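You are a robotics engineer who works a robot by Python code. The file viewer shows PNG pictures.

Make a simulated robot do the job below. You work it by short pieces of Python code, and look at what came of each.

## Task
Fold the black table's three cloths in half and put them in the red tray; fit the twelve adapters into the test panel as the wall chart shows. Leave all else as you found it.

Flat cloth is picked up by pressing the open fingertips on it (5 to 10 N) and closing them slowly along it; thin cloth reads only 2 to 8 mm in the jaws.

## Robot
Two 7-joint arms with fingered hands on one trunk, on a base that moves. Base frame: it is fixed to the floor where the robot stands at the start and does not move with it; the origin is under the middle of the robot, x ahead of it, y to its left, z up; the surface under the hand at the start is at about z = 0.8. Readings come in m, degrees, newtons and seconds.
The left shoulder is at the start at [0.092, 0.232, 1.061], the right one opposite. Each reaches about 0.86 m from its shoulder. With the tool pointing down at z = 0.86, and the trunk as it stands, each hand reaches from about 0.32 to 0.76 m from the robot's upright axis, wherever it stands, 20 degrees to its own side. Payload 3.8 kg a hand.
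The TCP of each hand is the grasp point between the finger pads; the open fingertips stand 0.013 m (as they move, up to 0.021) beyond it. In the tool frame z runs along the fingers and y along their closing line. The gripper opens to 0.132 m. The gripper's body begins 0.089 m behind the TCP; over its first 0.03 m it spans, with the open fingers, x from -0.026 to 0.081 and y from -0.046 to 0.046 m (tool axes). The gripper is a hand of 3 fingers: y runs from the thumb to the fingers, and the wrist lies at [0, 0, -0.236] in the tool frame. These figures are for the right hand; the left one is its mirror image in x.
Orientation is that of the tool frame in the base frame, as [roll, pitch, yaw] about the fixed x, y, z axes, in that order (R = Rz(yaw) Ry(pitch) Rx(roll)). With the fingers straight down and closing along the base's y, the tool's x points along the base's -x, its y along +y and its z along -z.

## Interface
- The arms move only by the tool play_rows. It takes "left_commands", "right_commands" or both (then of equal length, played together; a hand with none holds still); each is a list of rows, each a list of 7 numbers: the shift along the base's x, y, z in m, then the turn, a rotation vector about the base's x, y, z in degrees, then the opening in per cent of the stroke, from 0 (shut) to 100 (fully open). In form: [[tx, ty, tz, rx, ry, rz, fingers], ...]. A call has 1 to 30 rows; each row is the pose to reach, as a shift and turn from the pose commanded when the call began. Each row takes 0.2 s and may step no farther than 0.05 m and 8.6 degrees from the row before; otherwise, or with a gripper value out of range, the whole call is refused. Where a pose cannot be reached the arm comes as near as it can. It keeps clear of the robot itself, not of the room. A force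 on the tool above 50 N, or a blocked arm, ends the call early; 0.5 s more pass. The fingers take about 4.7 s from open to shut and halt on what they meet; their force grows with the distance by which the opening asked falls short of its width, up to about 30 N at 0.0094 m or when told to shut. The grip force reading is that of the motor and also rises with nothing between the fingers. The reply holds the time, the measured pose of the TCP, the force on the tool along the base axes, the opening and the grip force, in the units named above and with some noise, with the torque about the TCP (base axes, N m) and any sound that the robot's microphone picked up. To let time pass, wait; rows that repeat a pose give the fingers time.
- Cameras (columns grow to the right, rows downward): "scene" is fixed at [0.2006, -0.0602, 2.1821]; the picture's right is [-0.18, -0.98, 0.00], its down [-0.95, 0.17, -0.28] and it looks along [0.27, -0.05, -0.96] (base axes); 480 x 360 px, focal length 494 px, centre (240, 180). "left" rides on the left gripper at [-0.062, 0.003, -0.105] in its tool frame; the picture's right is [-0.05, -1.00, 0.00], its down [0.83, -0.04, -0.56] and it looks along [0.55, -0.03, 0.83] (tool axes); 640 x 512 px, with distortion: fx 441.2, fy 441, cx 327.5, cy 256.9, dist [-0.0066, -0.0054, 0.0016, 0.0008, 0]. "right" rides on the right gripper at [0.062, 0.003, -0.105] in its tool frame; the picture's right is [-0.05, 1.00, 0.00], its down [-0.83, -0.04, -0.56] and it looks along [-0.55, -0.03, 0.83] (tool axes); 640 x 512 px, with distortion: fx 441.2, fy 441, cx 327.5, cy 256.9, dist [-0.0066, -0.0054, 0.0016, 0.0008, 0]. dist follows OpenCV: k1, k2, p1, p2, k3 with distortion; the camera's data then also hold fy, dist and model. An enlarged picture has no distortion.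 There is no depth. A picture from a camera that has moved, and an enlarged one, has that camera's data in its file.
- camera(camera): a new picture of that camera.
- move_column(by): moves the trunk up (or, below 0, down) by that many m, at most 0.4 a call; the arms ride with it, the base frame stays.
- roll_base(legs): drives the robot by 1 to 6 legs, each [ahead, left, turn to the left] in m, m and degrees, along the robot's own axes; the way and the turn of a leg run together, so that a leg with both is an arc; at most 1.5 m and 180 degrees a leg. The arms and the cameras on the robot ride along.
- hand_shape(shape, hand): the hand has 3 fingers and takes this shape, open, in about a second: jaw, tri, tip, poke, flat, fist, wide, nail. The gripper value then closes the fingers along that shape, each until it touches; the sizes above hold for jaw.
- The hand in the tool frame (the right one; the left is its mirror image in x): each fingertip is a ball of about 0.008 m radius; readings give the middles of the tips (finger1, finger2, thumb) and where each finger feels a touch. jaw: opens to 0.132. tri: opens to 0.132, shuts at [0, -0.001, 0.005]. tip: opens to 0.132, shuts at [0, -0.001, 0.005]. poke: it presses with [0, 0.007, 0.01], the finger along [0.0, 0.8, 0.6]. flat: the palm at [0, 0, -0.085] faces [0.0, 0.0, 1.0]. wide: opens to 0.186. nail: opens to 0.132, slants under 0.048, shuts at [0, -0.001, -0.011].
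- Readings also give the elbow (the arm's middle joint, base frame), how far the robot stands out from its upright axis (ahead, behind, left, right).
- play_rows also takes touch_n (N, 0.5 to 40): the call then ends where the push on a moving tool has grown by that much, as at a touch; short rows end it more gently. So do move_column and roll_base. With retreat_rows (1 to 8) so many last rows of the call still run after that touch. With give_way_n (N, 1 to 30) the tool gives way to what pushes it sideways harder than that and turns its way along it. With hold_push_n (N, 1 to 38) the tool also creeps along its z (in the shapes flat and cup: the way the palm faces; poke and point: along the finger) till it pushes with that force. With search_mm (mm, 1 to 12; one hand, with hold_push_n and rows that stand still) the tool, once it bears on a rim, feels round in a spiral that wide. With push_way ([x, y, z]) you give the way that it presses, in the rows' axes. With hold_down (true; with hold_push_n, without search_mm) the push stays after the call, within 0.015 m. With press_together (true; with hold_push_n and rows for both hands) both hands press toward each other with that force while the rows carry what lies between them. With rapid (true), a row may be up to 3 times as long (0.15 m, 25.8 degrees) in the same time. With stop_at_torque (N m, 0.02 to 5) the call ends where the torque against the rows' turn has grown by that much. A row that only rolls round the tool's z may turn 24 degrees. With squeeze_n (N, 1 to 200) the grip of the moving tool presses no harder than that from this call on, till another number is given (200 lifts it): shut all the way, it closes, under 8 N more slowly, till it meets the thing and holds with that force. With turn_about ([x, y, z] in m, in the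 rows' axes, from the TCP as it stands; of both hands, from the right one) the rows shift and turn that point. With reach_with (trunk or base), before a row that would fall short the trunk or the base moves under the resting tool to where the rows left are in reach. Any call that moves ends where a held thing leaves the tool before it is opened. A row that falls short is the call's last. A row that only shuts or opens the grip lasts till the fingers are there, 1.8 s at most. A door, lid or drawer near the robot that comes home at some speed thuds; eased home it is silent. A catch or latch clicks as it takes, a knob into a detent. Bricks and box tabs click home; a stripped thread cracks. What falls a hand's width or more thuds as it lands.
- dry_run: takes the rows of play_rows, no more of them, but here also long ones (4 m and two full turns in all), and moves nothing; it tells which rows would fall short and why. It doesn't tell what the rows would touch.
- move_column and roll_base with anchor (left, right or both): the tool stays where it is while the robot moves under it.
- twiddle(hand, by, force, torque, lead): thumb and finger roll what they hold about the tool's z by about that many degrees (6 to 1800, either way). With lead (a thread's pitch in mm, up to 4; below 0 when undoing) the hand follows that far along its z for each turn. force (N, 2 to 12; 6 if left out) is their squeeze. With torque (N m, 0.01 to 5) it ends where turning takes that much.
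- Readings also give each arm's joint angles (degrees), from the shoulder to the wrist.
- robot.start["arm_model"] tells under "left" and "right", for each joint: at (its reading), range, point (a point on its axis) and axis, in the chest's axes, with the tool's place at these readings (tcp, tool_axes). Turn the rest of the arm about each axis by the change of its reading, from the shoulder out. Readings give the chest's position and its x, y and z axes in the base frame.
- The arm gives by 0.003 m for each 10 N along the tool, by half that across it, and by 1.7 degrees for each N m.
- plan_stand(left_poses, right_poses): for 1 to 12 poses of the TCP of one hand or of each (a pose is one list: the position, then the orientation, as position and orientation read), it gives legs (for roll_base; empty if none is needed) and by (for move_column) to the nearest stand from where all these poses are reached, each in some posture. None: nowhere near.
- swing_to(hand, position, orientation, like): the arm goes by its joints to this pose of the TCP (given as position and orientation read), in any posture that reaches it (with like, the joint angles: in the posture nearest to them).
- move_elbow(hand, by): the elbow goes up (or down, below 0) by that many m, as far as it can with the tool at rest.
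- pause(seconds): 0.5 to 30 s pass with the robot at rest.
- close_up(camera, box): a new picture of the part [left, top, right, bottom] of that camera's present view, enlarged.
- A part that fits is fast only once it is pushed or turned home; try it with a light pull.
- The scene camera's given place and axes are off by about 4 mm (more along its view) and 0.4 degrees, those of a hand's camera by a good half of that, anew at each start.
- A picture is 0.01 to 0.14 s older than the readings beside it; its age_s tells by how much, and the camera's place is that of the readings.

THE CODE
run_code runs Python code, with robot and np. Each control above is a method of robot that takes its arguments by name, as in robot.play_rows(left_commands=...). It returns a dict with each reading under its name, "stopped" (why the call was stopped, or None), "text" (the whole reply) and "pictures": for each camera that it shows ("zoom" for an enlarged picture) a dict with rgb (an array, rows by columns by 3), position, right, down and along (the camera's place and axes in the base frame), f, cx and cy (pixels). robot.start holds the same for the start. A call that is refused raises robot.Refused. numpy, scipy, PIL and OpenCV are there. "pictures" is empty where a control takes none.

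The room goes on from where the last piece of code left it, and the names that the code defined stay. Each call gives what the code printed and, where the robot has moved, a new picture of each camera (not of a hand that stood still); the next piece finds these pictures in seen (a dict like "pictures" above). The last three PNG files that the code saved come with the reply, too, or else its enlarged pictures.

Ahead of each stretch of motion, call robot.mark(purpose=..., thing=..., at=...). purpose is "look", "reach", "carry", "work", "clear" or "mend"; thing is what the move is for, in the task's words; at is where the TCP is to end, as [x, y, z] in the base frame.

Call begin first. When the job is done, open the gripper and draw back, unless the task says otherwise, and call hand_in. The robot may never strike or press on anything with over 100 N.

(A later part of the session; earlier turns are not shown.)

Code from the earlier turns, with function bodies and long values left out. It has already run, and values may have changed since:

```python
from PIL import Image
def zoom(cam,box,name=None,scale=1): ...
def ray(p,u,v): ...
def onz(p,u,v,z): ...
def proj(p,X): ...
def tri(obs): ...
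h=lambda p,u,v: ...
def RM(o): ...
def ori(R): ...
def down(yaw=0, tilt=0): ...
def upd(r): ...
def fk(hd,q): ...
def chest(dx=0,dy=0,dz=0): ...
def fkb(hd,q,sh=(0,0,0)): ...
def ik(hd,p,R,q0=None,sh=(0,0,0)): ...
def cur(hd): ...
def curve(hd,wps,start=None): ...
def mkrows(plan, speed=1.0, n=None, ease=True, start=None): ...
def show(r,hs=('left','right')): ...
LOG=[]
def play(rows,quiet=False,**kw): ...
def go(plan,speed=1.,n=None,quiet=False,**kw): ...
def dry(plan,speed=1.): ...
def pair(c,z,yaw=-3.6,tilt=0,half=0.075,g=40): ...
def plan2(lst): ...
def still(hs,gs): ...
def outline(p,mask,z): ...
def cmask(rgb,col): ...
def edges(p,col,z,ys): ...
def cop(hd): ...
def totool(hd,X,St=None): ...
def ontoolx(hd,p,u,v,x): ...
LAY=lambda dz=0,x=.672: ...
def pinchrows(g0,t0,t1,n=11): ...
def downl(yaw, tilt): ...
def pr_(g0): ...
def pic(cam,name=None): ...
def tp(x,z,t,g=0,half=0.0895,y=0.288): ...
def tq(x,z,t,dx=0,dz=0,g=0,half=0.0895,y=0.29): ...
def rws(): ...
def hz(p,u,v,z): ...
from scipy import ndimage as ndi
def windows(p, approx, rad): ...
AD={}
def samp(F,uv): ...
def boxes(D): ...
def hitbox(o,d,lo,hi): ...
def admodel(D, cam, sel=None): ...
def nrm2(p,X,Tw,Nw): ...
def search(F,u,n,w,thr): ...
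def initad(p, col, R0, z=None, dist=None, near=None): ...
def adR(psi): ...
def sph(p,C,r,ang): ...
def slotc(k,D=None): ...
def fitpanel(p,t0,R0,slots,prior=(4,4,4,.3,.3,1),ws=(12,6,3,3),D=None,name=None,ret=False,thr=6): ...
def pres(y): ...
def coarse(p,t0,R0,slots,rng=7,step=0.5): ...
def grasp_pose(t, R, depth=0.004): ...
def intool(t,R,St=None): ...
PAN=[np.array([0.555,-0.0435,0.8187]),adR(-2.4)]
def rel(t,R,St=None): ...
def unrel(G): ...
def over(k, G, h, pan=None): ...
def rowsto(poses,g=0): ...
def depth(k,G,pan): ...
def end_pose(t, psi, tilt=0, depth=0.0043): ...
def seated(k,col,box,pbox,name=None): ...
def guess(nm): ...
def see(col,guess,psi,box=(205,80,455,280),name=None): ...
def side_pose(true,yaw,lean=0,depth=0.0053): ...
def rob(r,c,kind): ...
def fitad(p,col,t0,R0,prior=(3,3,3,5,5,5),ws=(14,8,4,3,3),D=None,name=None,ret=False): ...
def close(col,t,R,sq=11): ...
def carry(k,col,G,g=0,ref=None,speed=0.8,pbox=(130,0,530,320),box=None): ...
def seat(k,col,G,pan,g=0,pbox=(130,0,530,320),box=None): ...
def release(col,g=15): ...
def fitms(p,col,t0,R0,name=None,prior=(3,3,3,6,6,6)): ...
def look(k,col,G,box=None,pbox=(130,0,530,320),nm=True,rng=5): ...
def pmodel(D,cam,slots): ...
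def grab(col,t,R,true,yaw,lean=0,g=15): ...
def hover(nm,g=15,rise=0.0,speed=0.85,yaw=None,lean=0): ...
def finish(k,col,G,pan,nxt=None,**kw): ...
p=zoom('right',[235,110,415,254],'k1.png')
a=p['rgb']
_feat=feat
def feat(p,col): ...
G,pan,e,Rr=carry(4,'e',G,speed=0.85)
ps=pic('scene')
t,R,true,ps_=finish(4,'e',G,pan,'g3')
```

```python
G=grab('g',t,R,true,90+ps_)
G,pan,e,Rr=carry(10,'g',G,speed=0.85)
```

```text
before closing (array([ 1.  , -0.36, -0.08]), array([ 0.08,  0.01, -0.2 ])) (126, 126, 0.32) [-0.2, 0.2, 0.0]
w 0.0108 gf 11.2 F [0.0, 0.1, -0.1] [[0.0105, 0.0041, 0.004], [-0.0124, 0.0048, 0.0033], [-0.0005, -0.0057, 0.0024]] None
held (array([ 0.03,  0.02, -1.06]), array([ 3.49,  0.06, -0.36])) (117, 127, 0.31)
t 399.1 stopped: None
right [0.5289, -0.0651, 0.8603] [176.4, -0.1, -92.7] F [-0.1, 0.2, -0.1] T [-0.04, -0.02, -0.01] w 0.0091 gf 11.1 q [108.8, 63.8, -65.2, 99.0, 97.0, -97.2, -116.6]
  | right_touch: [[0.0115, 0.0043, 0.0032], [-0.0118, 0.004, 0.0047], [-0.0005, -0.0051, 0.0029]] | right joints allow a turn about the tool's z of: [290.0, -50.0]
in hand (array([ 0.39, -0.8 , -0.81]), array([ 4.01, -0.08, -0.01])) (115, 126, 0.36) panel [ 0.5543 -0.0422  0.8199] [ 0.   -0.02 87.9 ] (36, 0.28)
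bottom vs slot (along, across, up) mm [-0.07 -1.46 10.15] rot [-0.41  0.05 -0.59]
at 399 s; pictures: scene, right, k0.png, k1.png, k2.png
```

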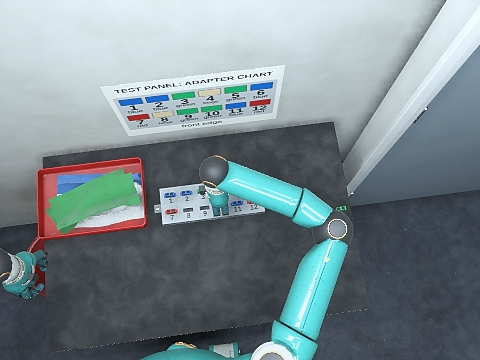

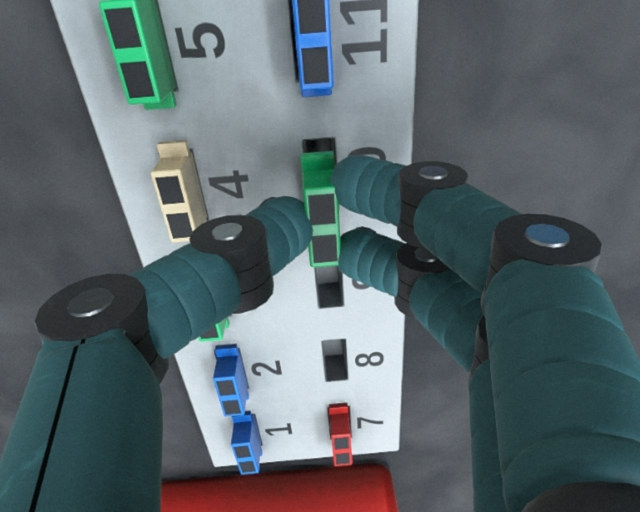

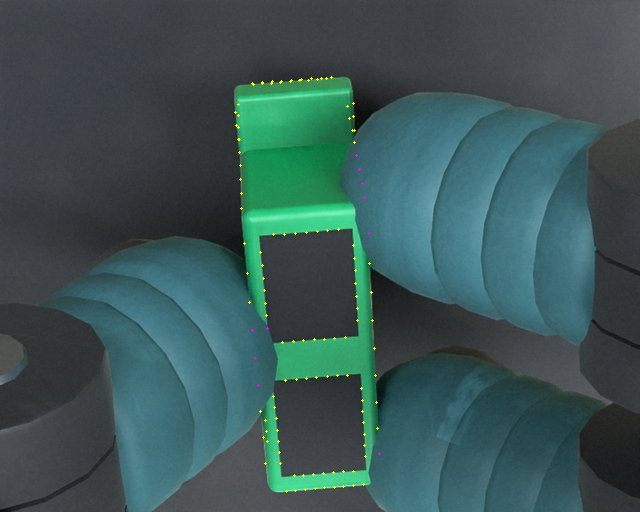

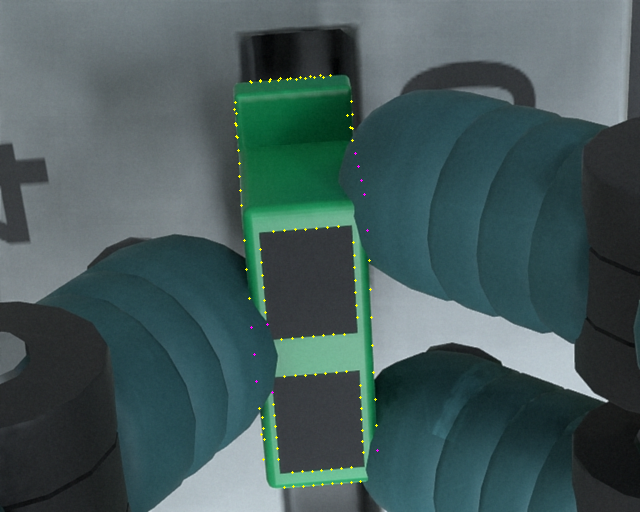

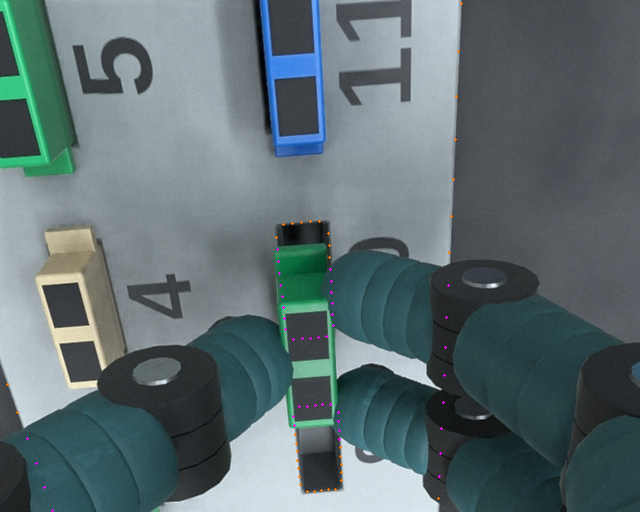

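```python
pg,Rg=side_pose(guess('g4')+[0.002,0.0015,0],90.5,3);p0,R0=cur('right')
rows=mkrows({'right':[((p0+pg)/2+[0,0,0.02],Rg,0),(pg+[0,0,0.02],Rg,0),(pg,Rg,0)]});txt=robot.dry_run(**rows)['text'];print(txt.split('\n')[0])
assert 'every row' in txt
t,R,true,ps_=finish(10,'g',G,pan,'g4',yaw=90.5,lean=3)
```

```text
every row is in reach
t 401.0 stopped: None
right [0.5282, -0.0649, 0.8388] [176.0, 0.0, -91.9] F [0.1, 0.1, 2.2] T [-0.05, 0.0, 0.0] w 0.0092 gf 11.1 q [106.9, 63.5, -67.2, 99.1, 95.8, -94.3, -117.8]
  | right_touch: [[0.0114, 0.0054, 0.0041], [-0.0116, 0.0049, 0.004], [0.0, -0.0053, 0.0022]] | right joints allow a turn about the tool's z of: [290.0, -50.0]
by the arm [  0.17  -0.53 -11.36]
by the camera [  0.07  -0.4  -11.42] rot [-0.  -0.   0.2] (array([ 0.47, -0.67, -0.73]), array([ 4.01, -0.03,  0.  ])) (115, 126, 0.27)
t 404.7 stopped: None
right [0.4632, -0.3945, 0.8487] [-179.8, -2.7, -89.5] F [-0.1, 0.4, -0.2] T [-0.07, 0.0, -0.01] w 0.0202 gf 0.1 q [88.7, 108.5, -65.3, 100.2, 101.6, -81.4, -164.3]
  | right joints allow a turn about the tool's z of: [330.0, 0.0]
adapter [ 0.4637 -0.3931  0.8271] 3.1 [ 0. -0.] (92, 92, 0.25) sep 12.92
at 405 s; pictures: scene, right, k1.png, k2.png
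```

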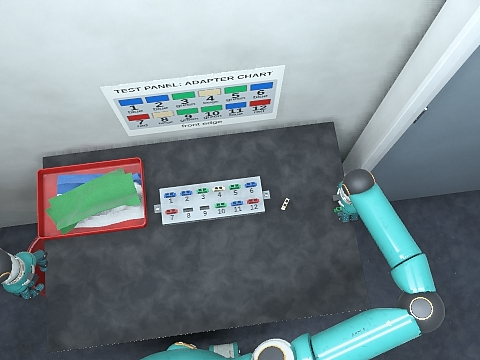

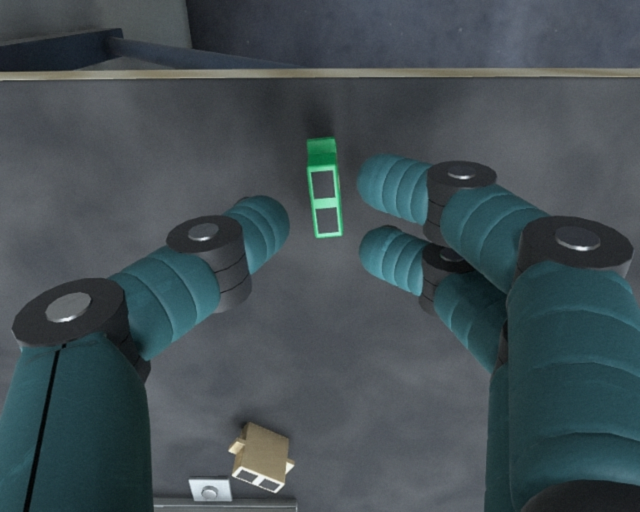

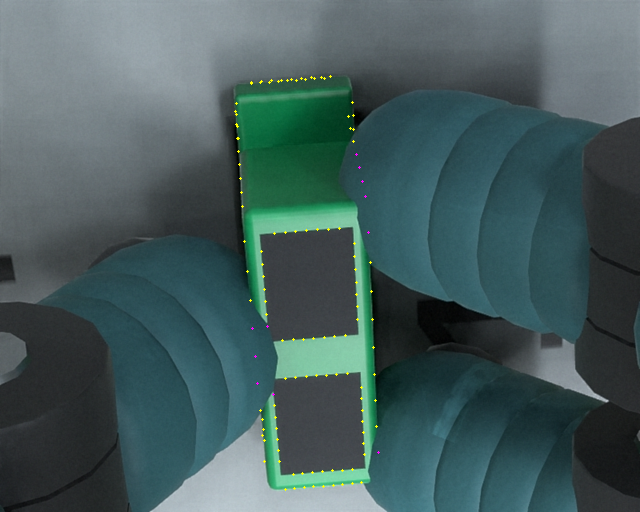

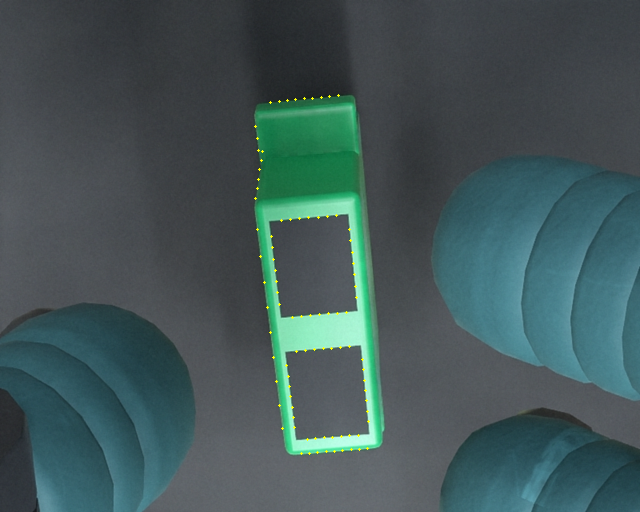

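```python
G=grab('g',t,R,true,92,lean=3)
G,pan,e,Rr=carry(9,'g',G,speed=0.9)
```

```text
before closing (array([ 0.74, -1.04, -0.7 ]), array([-0.07, -3.22, -1.22])) (107, 107, 0.31) [-0.1, 0.1, 0.1]
w 0.0102 gf 10.7 F [-0.2, 0.2, 0.2] [[0.0116, 0.0055, 0.0045], [-0.0122, 0.0049, 0.0043], [-0.0002, -0.0037, 0.0031]] None
held (array([ 0.98, -0.05, -1.77]), array([ 4.99, -3.74, -1.24])) (109, 117, 0.12)
t 410.4 stopped: None
right [0.5304, -0.018, 0.8603] [174.9, -3.8, -93.0] F [0.1, 0.1, -0.2] T [-0.02, 0.02, 0.0] w 0.0095 gf 10.7 q [111.9, 54.1, -67.3, 93.4, 95.9, -101.0, -111.7]
  | right_touch: [[0.0116, 0.0046, 0.0038], [-0.0118, 0.0055, 0.0041], [0.0, -0.005, 0.0027]] | right joints allow a turn about the tool's z of: [280.0, -60.0]
in hand (array([ 0.86, -0.54, -1.51]), array([ 4.19, -3.6 , -1.39])) (109, 118, 0.24) panel [ 0.5547 -0.0428  0.82  ] [ 0.   -0.02 87.93] (36, 0.2)
bottom vs slot (along, across, up) mm [ 0.78  0.18 10.69] rot [0.95 0.15 0.27]
at 410 s; pictures: scene, right, k0.png, k1.png, k2.png
```

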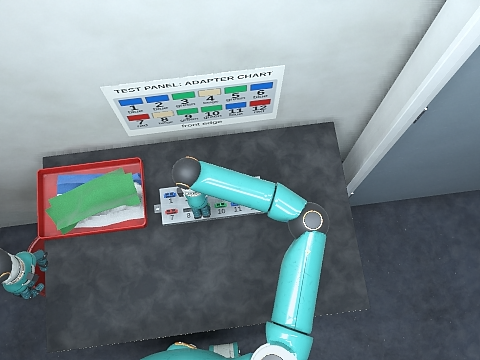

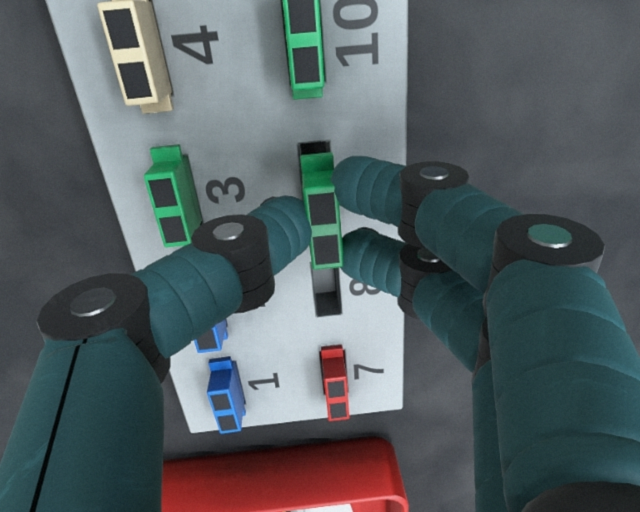

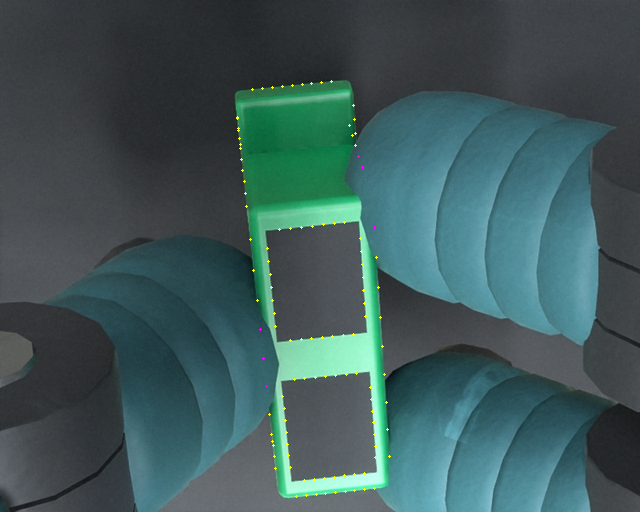

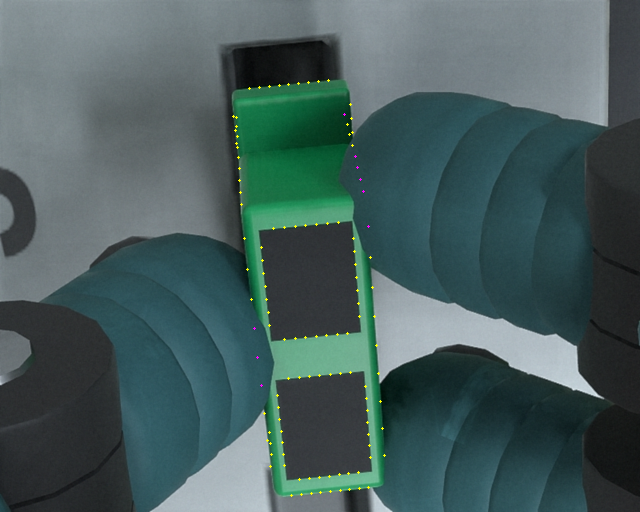

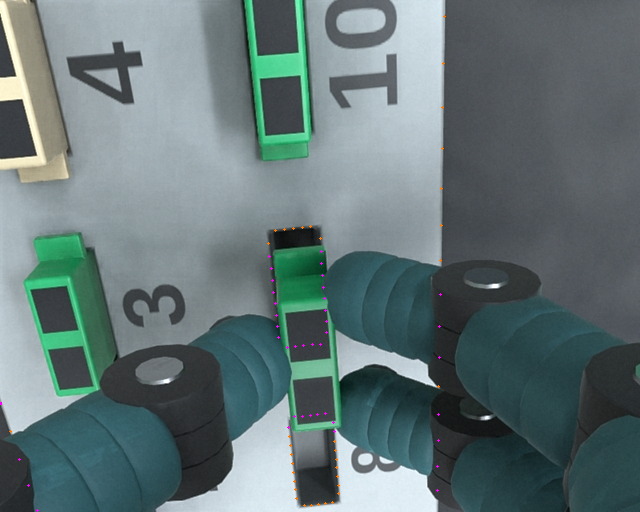

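```python
t,R,true,ps_=finish(9,'g',G,pan,'e2',yaw=AD['e2'][1]-90,speed=1.0)
```

```text
t 412.2 stopped: None
right [0.5305, -0.0189, 0.838] [175.8, -3.9, -93.6] F [0.2, -0.2, 2.6] T [-0.04, -0.02, -0.01] w 0.0095 gf 11.2 q [109.7, 54.1, -67.9, 94.6, 93.4, -98.8, -110.8]
  | right_touch: [[0.0118, 0.0041, 0.0041], [-0.012, 0.0051, 0.004], [-0.0009, -0.0071, 0.0058]] | right joints allow a turn about the tool's z of: [280.0, -60.0]
by the arm [ -0.19  -0.41 -11.59]
by the camera [  1.76  -0.82 -13.55] rot [-0.6 -1.9 -0.4] (array([-0.17, -0.74,  0.4 ]), array([ 4.81, -5.81, -1.34])) (108, 117, 0.3)
t 417.9 stopped: None
right [0.5052, -0.2447, 0.8484] [-180.0, -0.1, 143.8] F [-0.1, 0.5, -0.1] T [-0.1, 0.0, -0.01] w 0.0204 gf 0.1 q [100.4, 91.6, -67.7, 105.8, 98.6, -86.8, -14.7]
  | right joints allow a turn about the tool's z of: [180.0, -150.0]
adapter [ 0.5028 -0.2433  0.8277] 53.8 [-0. -0.] (108, 108, 0.24) sep 12.65
at 418 s; pictures: scene, right, k1.png, k2.png
```

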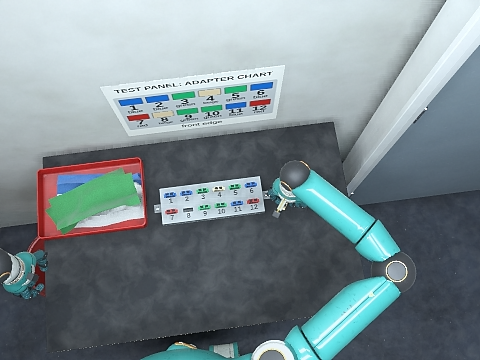

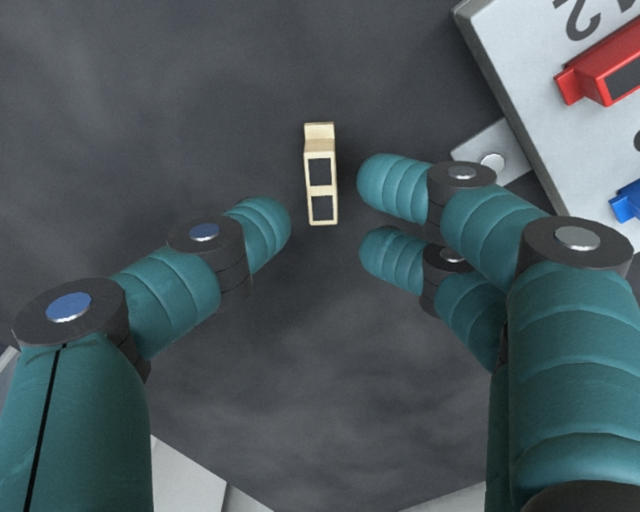

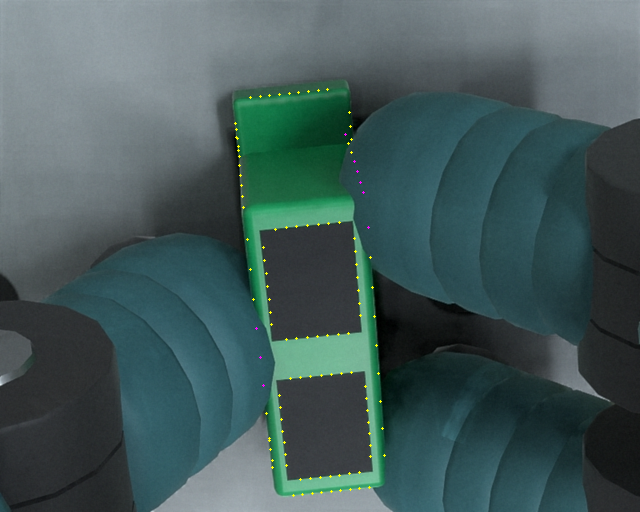

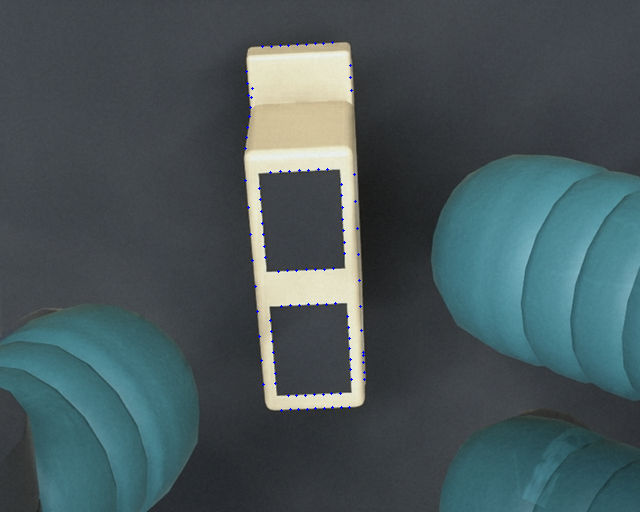

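```python
G=grab('e',t,R,true,ps_-90)
PAN[0]=np.array([0.5527,-0.0448,0.8199])
G,pan,e,Rr=carry(8,'e',G,ref=down(-92),speed=0.85)
```

```text
before closing (array([-0.01, -0.97, -0.47]), array([-0.11, -0.08,  0.09])) (115, 116, 0.28) [-0.1, 0.3, -0.1]
w 0.0097 gf 10.7 F [-0.1, 0.3, -0.1] [[0.0104, 0.0058, 0.0043], [-0.0126, 0.0052, 0.0035], [-0.0002, -0.0043, 0.0031]] None
held (array([-0.18,  1.28, -0.6 ]), array([ 5.31,  0.56, -1.06])) (105, 117, 0.19)
t 423.3 stopped: None
right [0.5309, 0.0273, 0.8609] [174.8, 0.7, 86.5] F [-0.1, 0.2, 0.0] T [-0.04, -0.02, 0.0] w 0.0084 gf 11.2 q [115.7, 52.9, -71.6, 101.3, 90.2, -92.1, 77.8]
  | right_touch: [[0.0112, 0.0048, 0.0037], [-0.0113, 0.0053, 0.0039], [-0.0005, -0.0044, 0.004]] | right joints allow a turn about the tool's z of: [90.0, -250.0]
in hand (array([ 0.3 ,  1.2 , -0.19]), array([ 4.61,  0.62, -0.99])) (111, 126, 0.17) panel [ 0.5524 -0.0432  0.8198] [-0.01  0.   87.86] (31, 0.17)
bottom vs slot (along, across, up) mm [-0.5  -0.75 10.33] rot [-0.58  0.13 -0.33]
at 423 s; pictures: scene, right, k0.png, k1.png, k2.png
```

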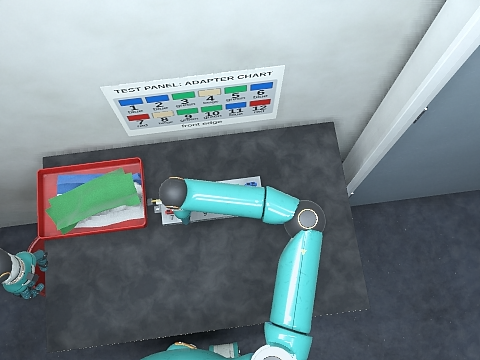

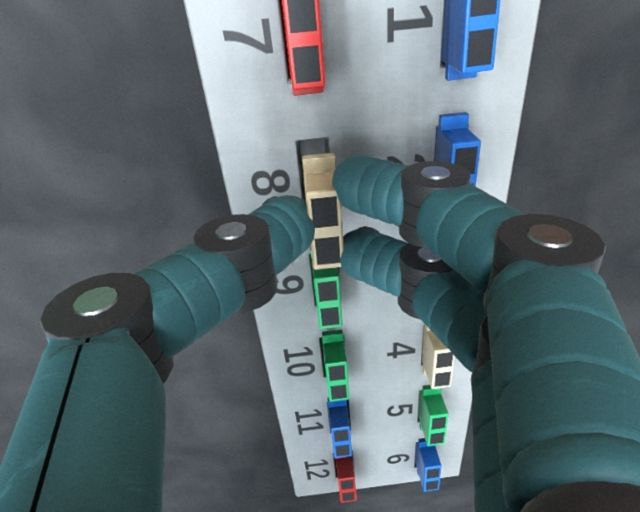

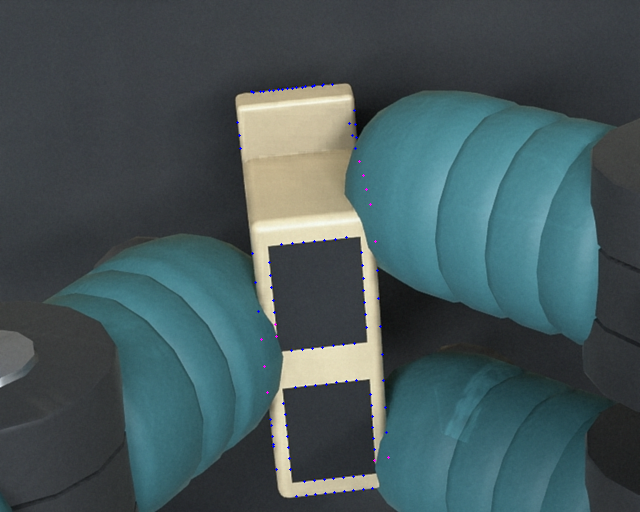

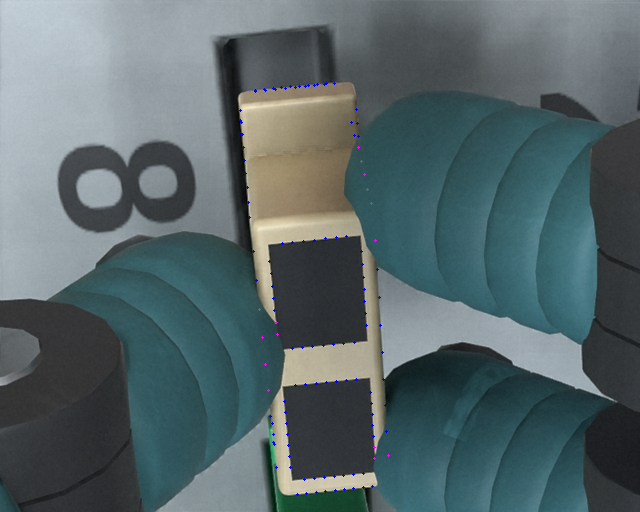

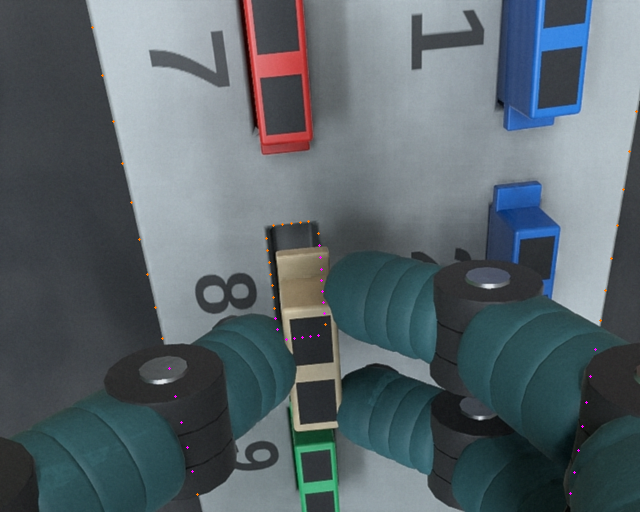

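```python
finish(8,'e',G,pan)
p0,R0=cur('right')
robot.mark(purpose='clear',thing='test panel',at=[0.40,-0.12,0.97])
pl={'right':[(p0+[0,0,0.022],R0,15),(p0+[-0.025,-0.02,0.07],down(-75,0),60),([0.42,-0.08,0.955],down(-25,8),100),([0.40,-0.10,0.96],down(-5,12),100)]}
dry(pl);r=go(pl,speed=0.85)
f1=zoom('scene',[150,165,280,235],'f1.png',2);f2=zoom('scene',[30,150,155,244],'f2.png',2)
```

```text
t 425.3 stopped: None
right [0.5309, 0.0273, 0.8386] [175.2, 0.5, 87.0] F [-0.4, 0.0, 2.0] T [-0.02, -0.03, 0.0] w 0.0085 gf 11.7 q [113.4, 52.5, -72.3, 101.3, 88.4, -90.3, 77.3]
  | right_touch: [[0.0114, 0.005, 0.0033], [-0.0123, 0.0044, 0.0038], [0.0002, -0.0036, 0.0045]] | right joints allow a turn about the tool's z of: [90.0, -250.0]
by the arm [ -0.39  -0.54 -11.98]
by the camera [ -0.77  -0.41 -11.92] rot [0.2 0.  0.1] (array([-0.04,  1.26, -0.24]), array([ 4.98,  0.54, -0.95])) (112, 126, 0.2)
15 every row is in reach
right fingertips at the last pose, as now bent (base frame): [[0.39, -0.085, 0.953], [0.414, -0.087, 0.958], [0.399, -0.114, 0.957]]
t 429.9 stopped: None
right [0.4, -0.1008, 0.96] [179.0, 12.0, 175.0] F [-0.1, 0.2, 0.1] T [-0.04, -0.01, -0.01] w 0.132 gf 0.1 q [113.8, 85.9, -51.1, 136.4, 105.9, -97.6, -5.0]
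  | right joints allow a turn about the tool's z of: [180.0, -170.0]
at 430 s; pictures: scene, right, k1.png, f1.png, f2.png
```

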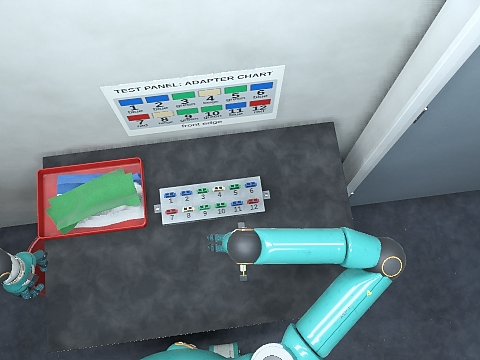

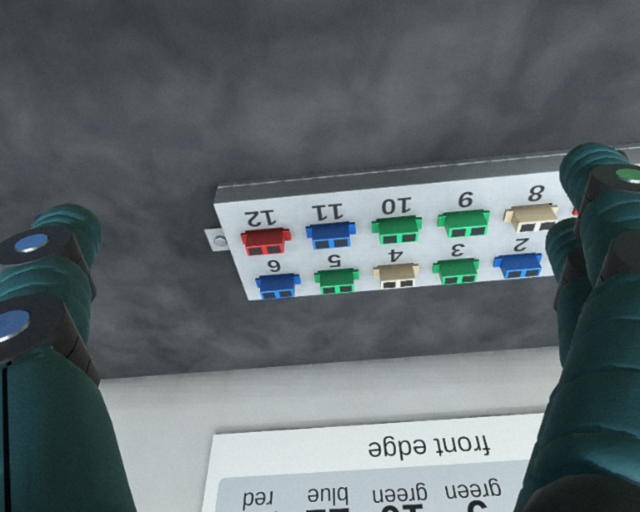

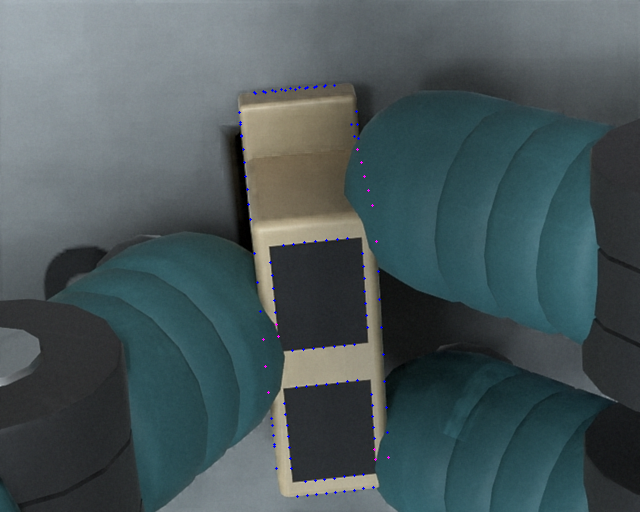

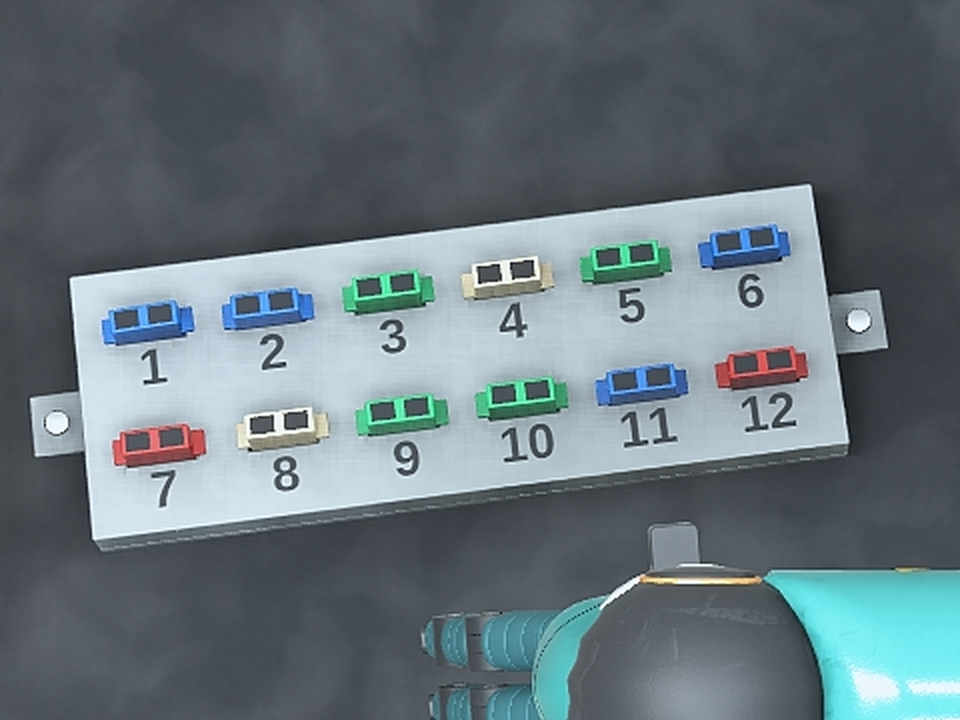

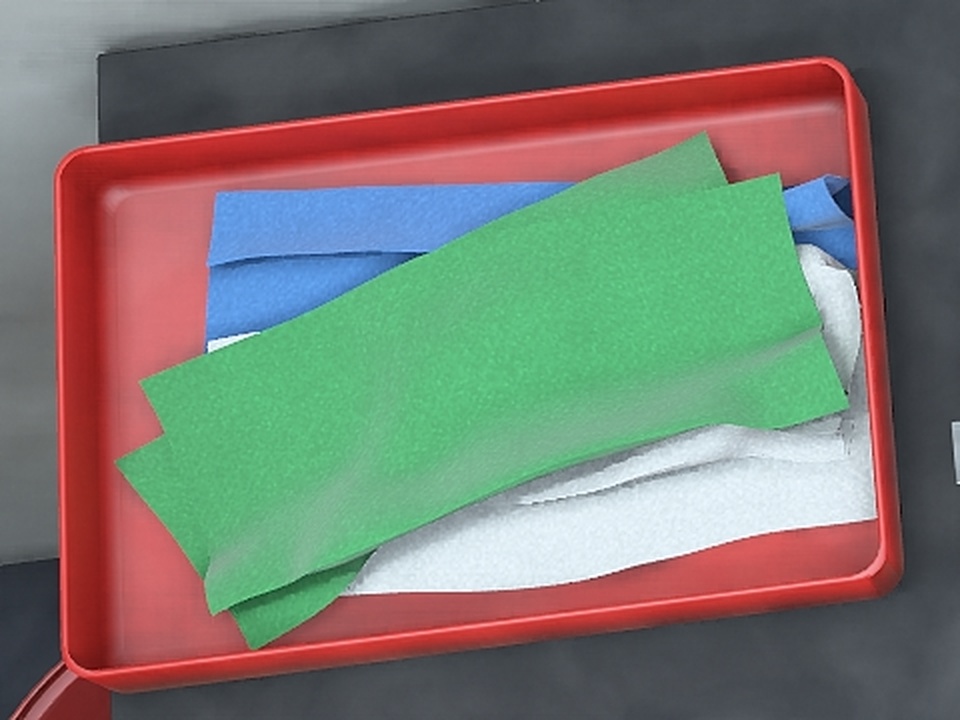

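```python
COL=dict(zip(range(1,13),'bbgegbreggbr'))
pp=zoom('right',[200,120,580,424],'f1.png')
t0=coarse(pp,np.array([0.555,-0.043,0.8197]),PAN[1],[1],rng=6)
tp_,Rp,ip=fitpanel(pp,t0,PAN[1],[1],prior=(4,4,1,.1,.1,.3),ws=(6,4,3,3),name='f2.png');print(tp_.round(4),ip)
for k in (2,3,4,5,6,8,9,10,11,12):
    c=tp_+Rp.apply(slotc(k)+[0,0,0.0157]);u,v=proj(pic('right') if k==2 else P_,c) if k>2 else proj((P_:=pic('right')),c)
    pa=zoom('right',[int(u-55),int(v-50),int(u+55),int(v+38)])
    t,R,ia=fitad(pa,COL[k],c,Rp,prior=(1,.3,3,1,1,2),ws=(10,6,3,3))
    print(k,((Rp.inv().apply(t-tp_)-slotc(k))*1e3).round(1),(Rp.inv()*R).as_rotvec(degrees=True).round(1),ia)
ps=zoom('scene',[155,178,215,223],'f3.png',2)
for k in (1,2,7,8):
    t0=np.array([0.5493,-0.0407,0.82])+adR(-2.65).apply(slotc(k)+[0,0,0.0157]);t,R,ia=fitad(ps,COL[k],t0,adR(-2.65),prior=(1,1,.01,1,1,2),ws=(4,3,3));print('scene',k,((t-t0)*1e3).round(1),ia)
for a,b in (((140,381),(115,462)),((779,173),(706,131))): print('green corners apart',np.linalg.norm(hz(f2,*a,0.815)-hz(f2,*b,0.81)).round(3))
print('green width',np.linalg.norm(hz(f2,440,245,0.82)-hz(f2,520,495,0.82)).round(3))
```

```text
[ 0.5527 -0.0427  0.8186] (52, 0.13)
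2 [ 0.1  0.2 15.2] [-0.  -0.4  0.2] (104, 126, 0.16)
3 [-0.6 -0.1 15.7] [-0.1 -0.3  0.3] (92, 104, 0.22)
4 [-0.1  0.  15.1] [ 0.  -0.3  0.3] (95, 108, 0.22)
5 [ 0.3 -0.2 15.2] [-0.  -0.2  0. ] (116, 131, 0.25)
6 [ 0.4 -0.1 15.3] [-0.1 -0.2  0.8] (94, 106, 0.21)
8 [-1.3 -0.1 16.2] [-0.  -0.4  0.3] (89, 125, 0.19)
9 [-0.4  0.  15.5] [-0.  -0.4  0. ] (95, 116, 0.1)
10 [-0.2 -0.2 15.8] [ 0.  -0.2 -0.3] (93, 105, 0.15)
11 [ 0.2 -0.  15. ] [-0.  -0.2  0.1] (115, 130, 0.11)
12 [ 0.3 -0.1 15.3] [ 0.  -0.2  0.1] (91, 103, 0.14)
scene 1 [0.2 0.6 0. ] (98, 99, 0.23)
scene 2 [-0.5  0.5 -0. ] (89, 99, 0.2)
scene 7 [0.1 0.7 0. ] (99, 99, 0.23)
scene 8 [ 0.5 -0.4  0. ] (59, 98, 0.24)
green corners apart 0.031
green corners apart 0.036
green width 0.103
at 430 s; pictures: f1.png, f2.png, f3.png
```

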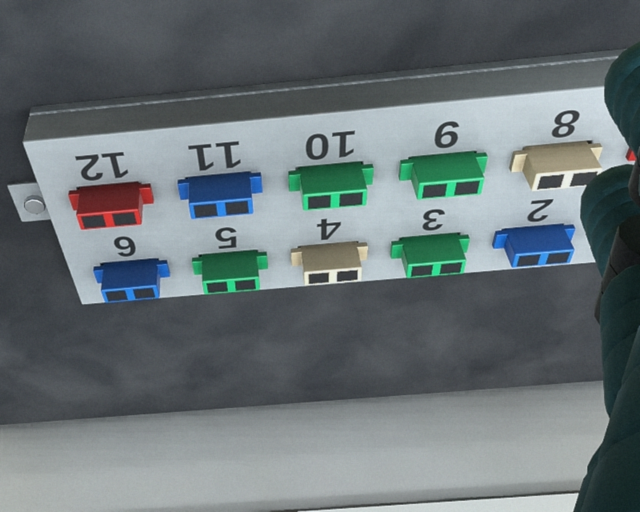

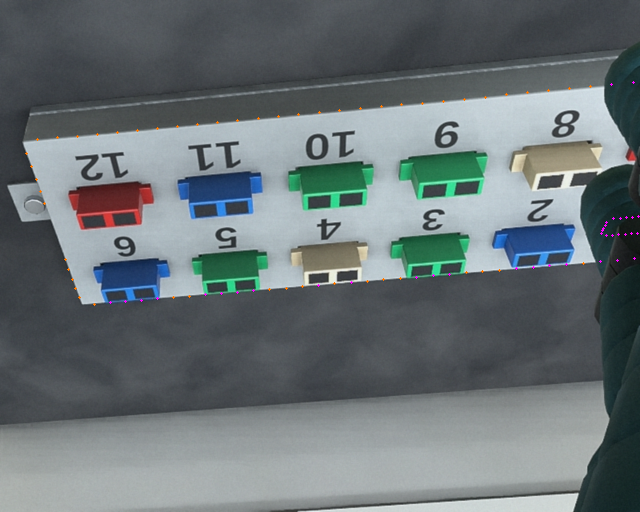

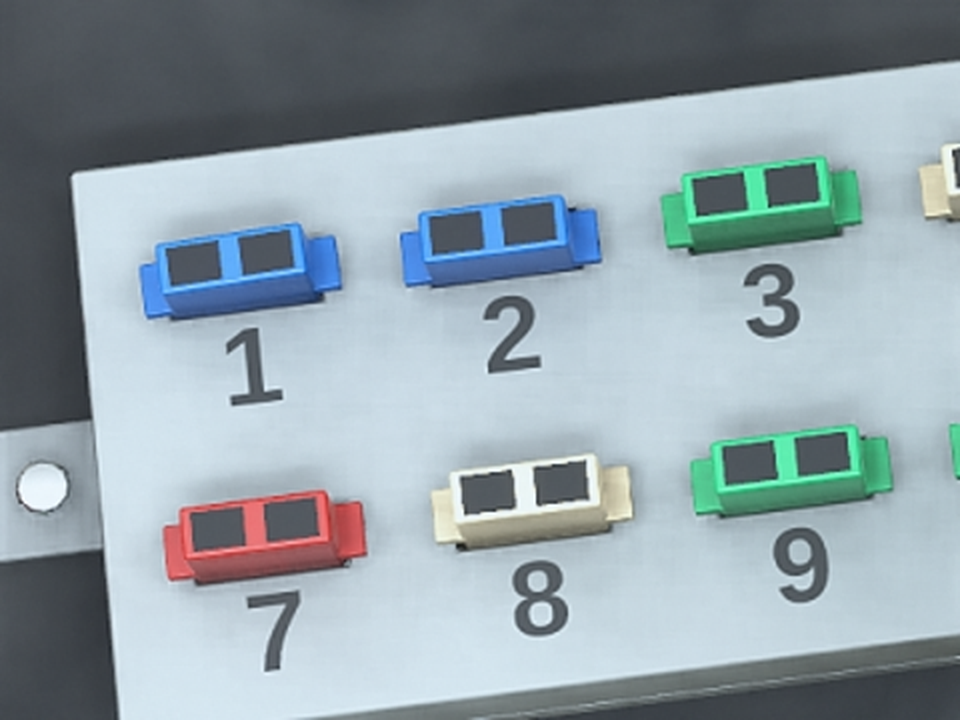

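```python
keys=set()
for r_ in LOG: keys|=set(r_.keys())
print(sorted(k for k in keys if not k.startswith(('left_','right_'))))
import re
for r_ in LOG:
    m=[l for l in r_['text'].split('\n') if re.search('click|sound|heard|thud|snap|crack|micro',l,re.I)]
    if m: print(r_['time_s'],m)
print(len(LOG))
```

```text
['chest axes', 'chest position', "left joints allow a turn about the tool's z of", 'pictures', 'right hand out of reach, approached as far as the arm can', "right joints allow a turn about the tool's z of", 'robot x, y, heading', 'stands out', 'stopped', 'stopped in row 11 (left hand)', 'stopped in row 12 (left hand)', 'stopped in row 2 (right hand)', 'stopped in row 3 (right hand)', 'stopped in row 5 (left hand)', 'stopped in row 6 (left hand)', 'stopped in row 6 (right hand)', 'stopped in row 7 (right hand)', 'stopped in row 8 (right hand)', 'text', 'time_s', 'trunk travel left (down, up)']
199
at 430 s; pictures: none, as the robot has not moved
```

Request:
hand_in()

```text
Handed in.
```

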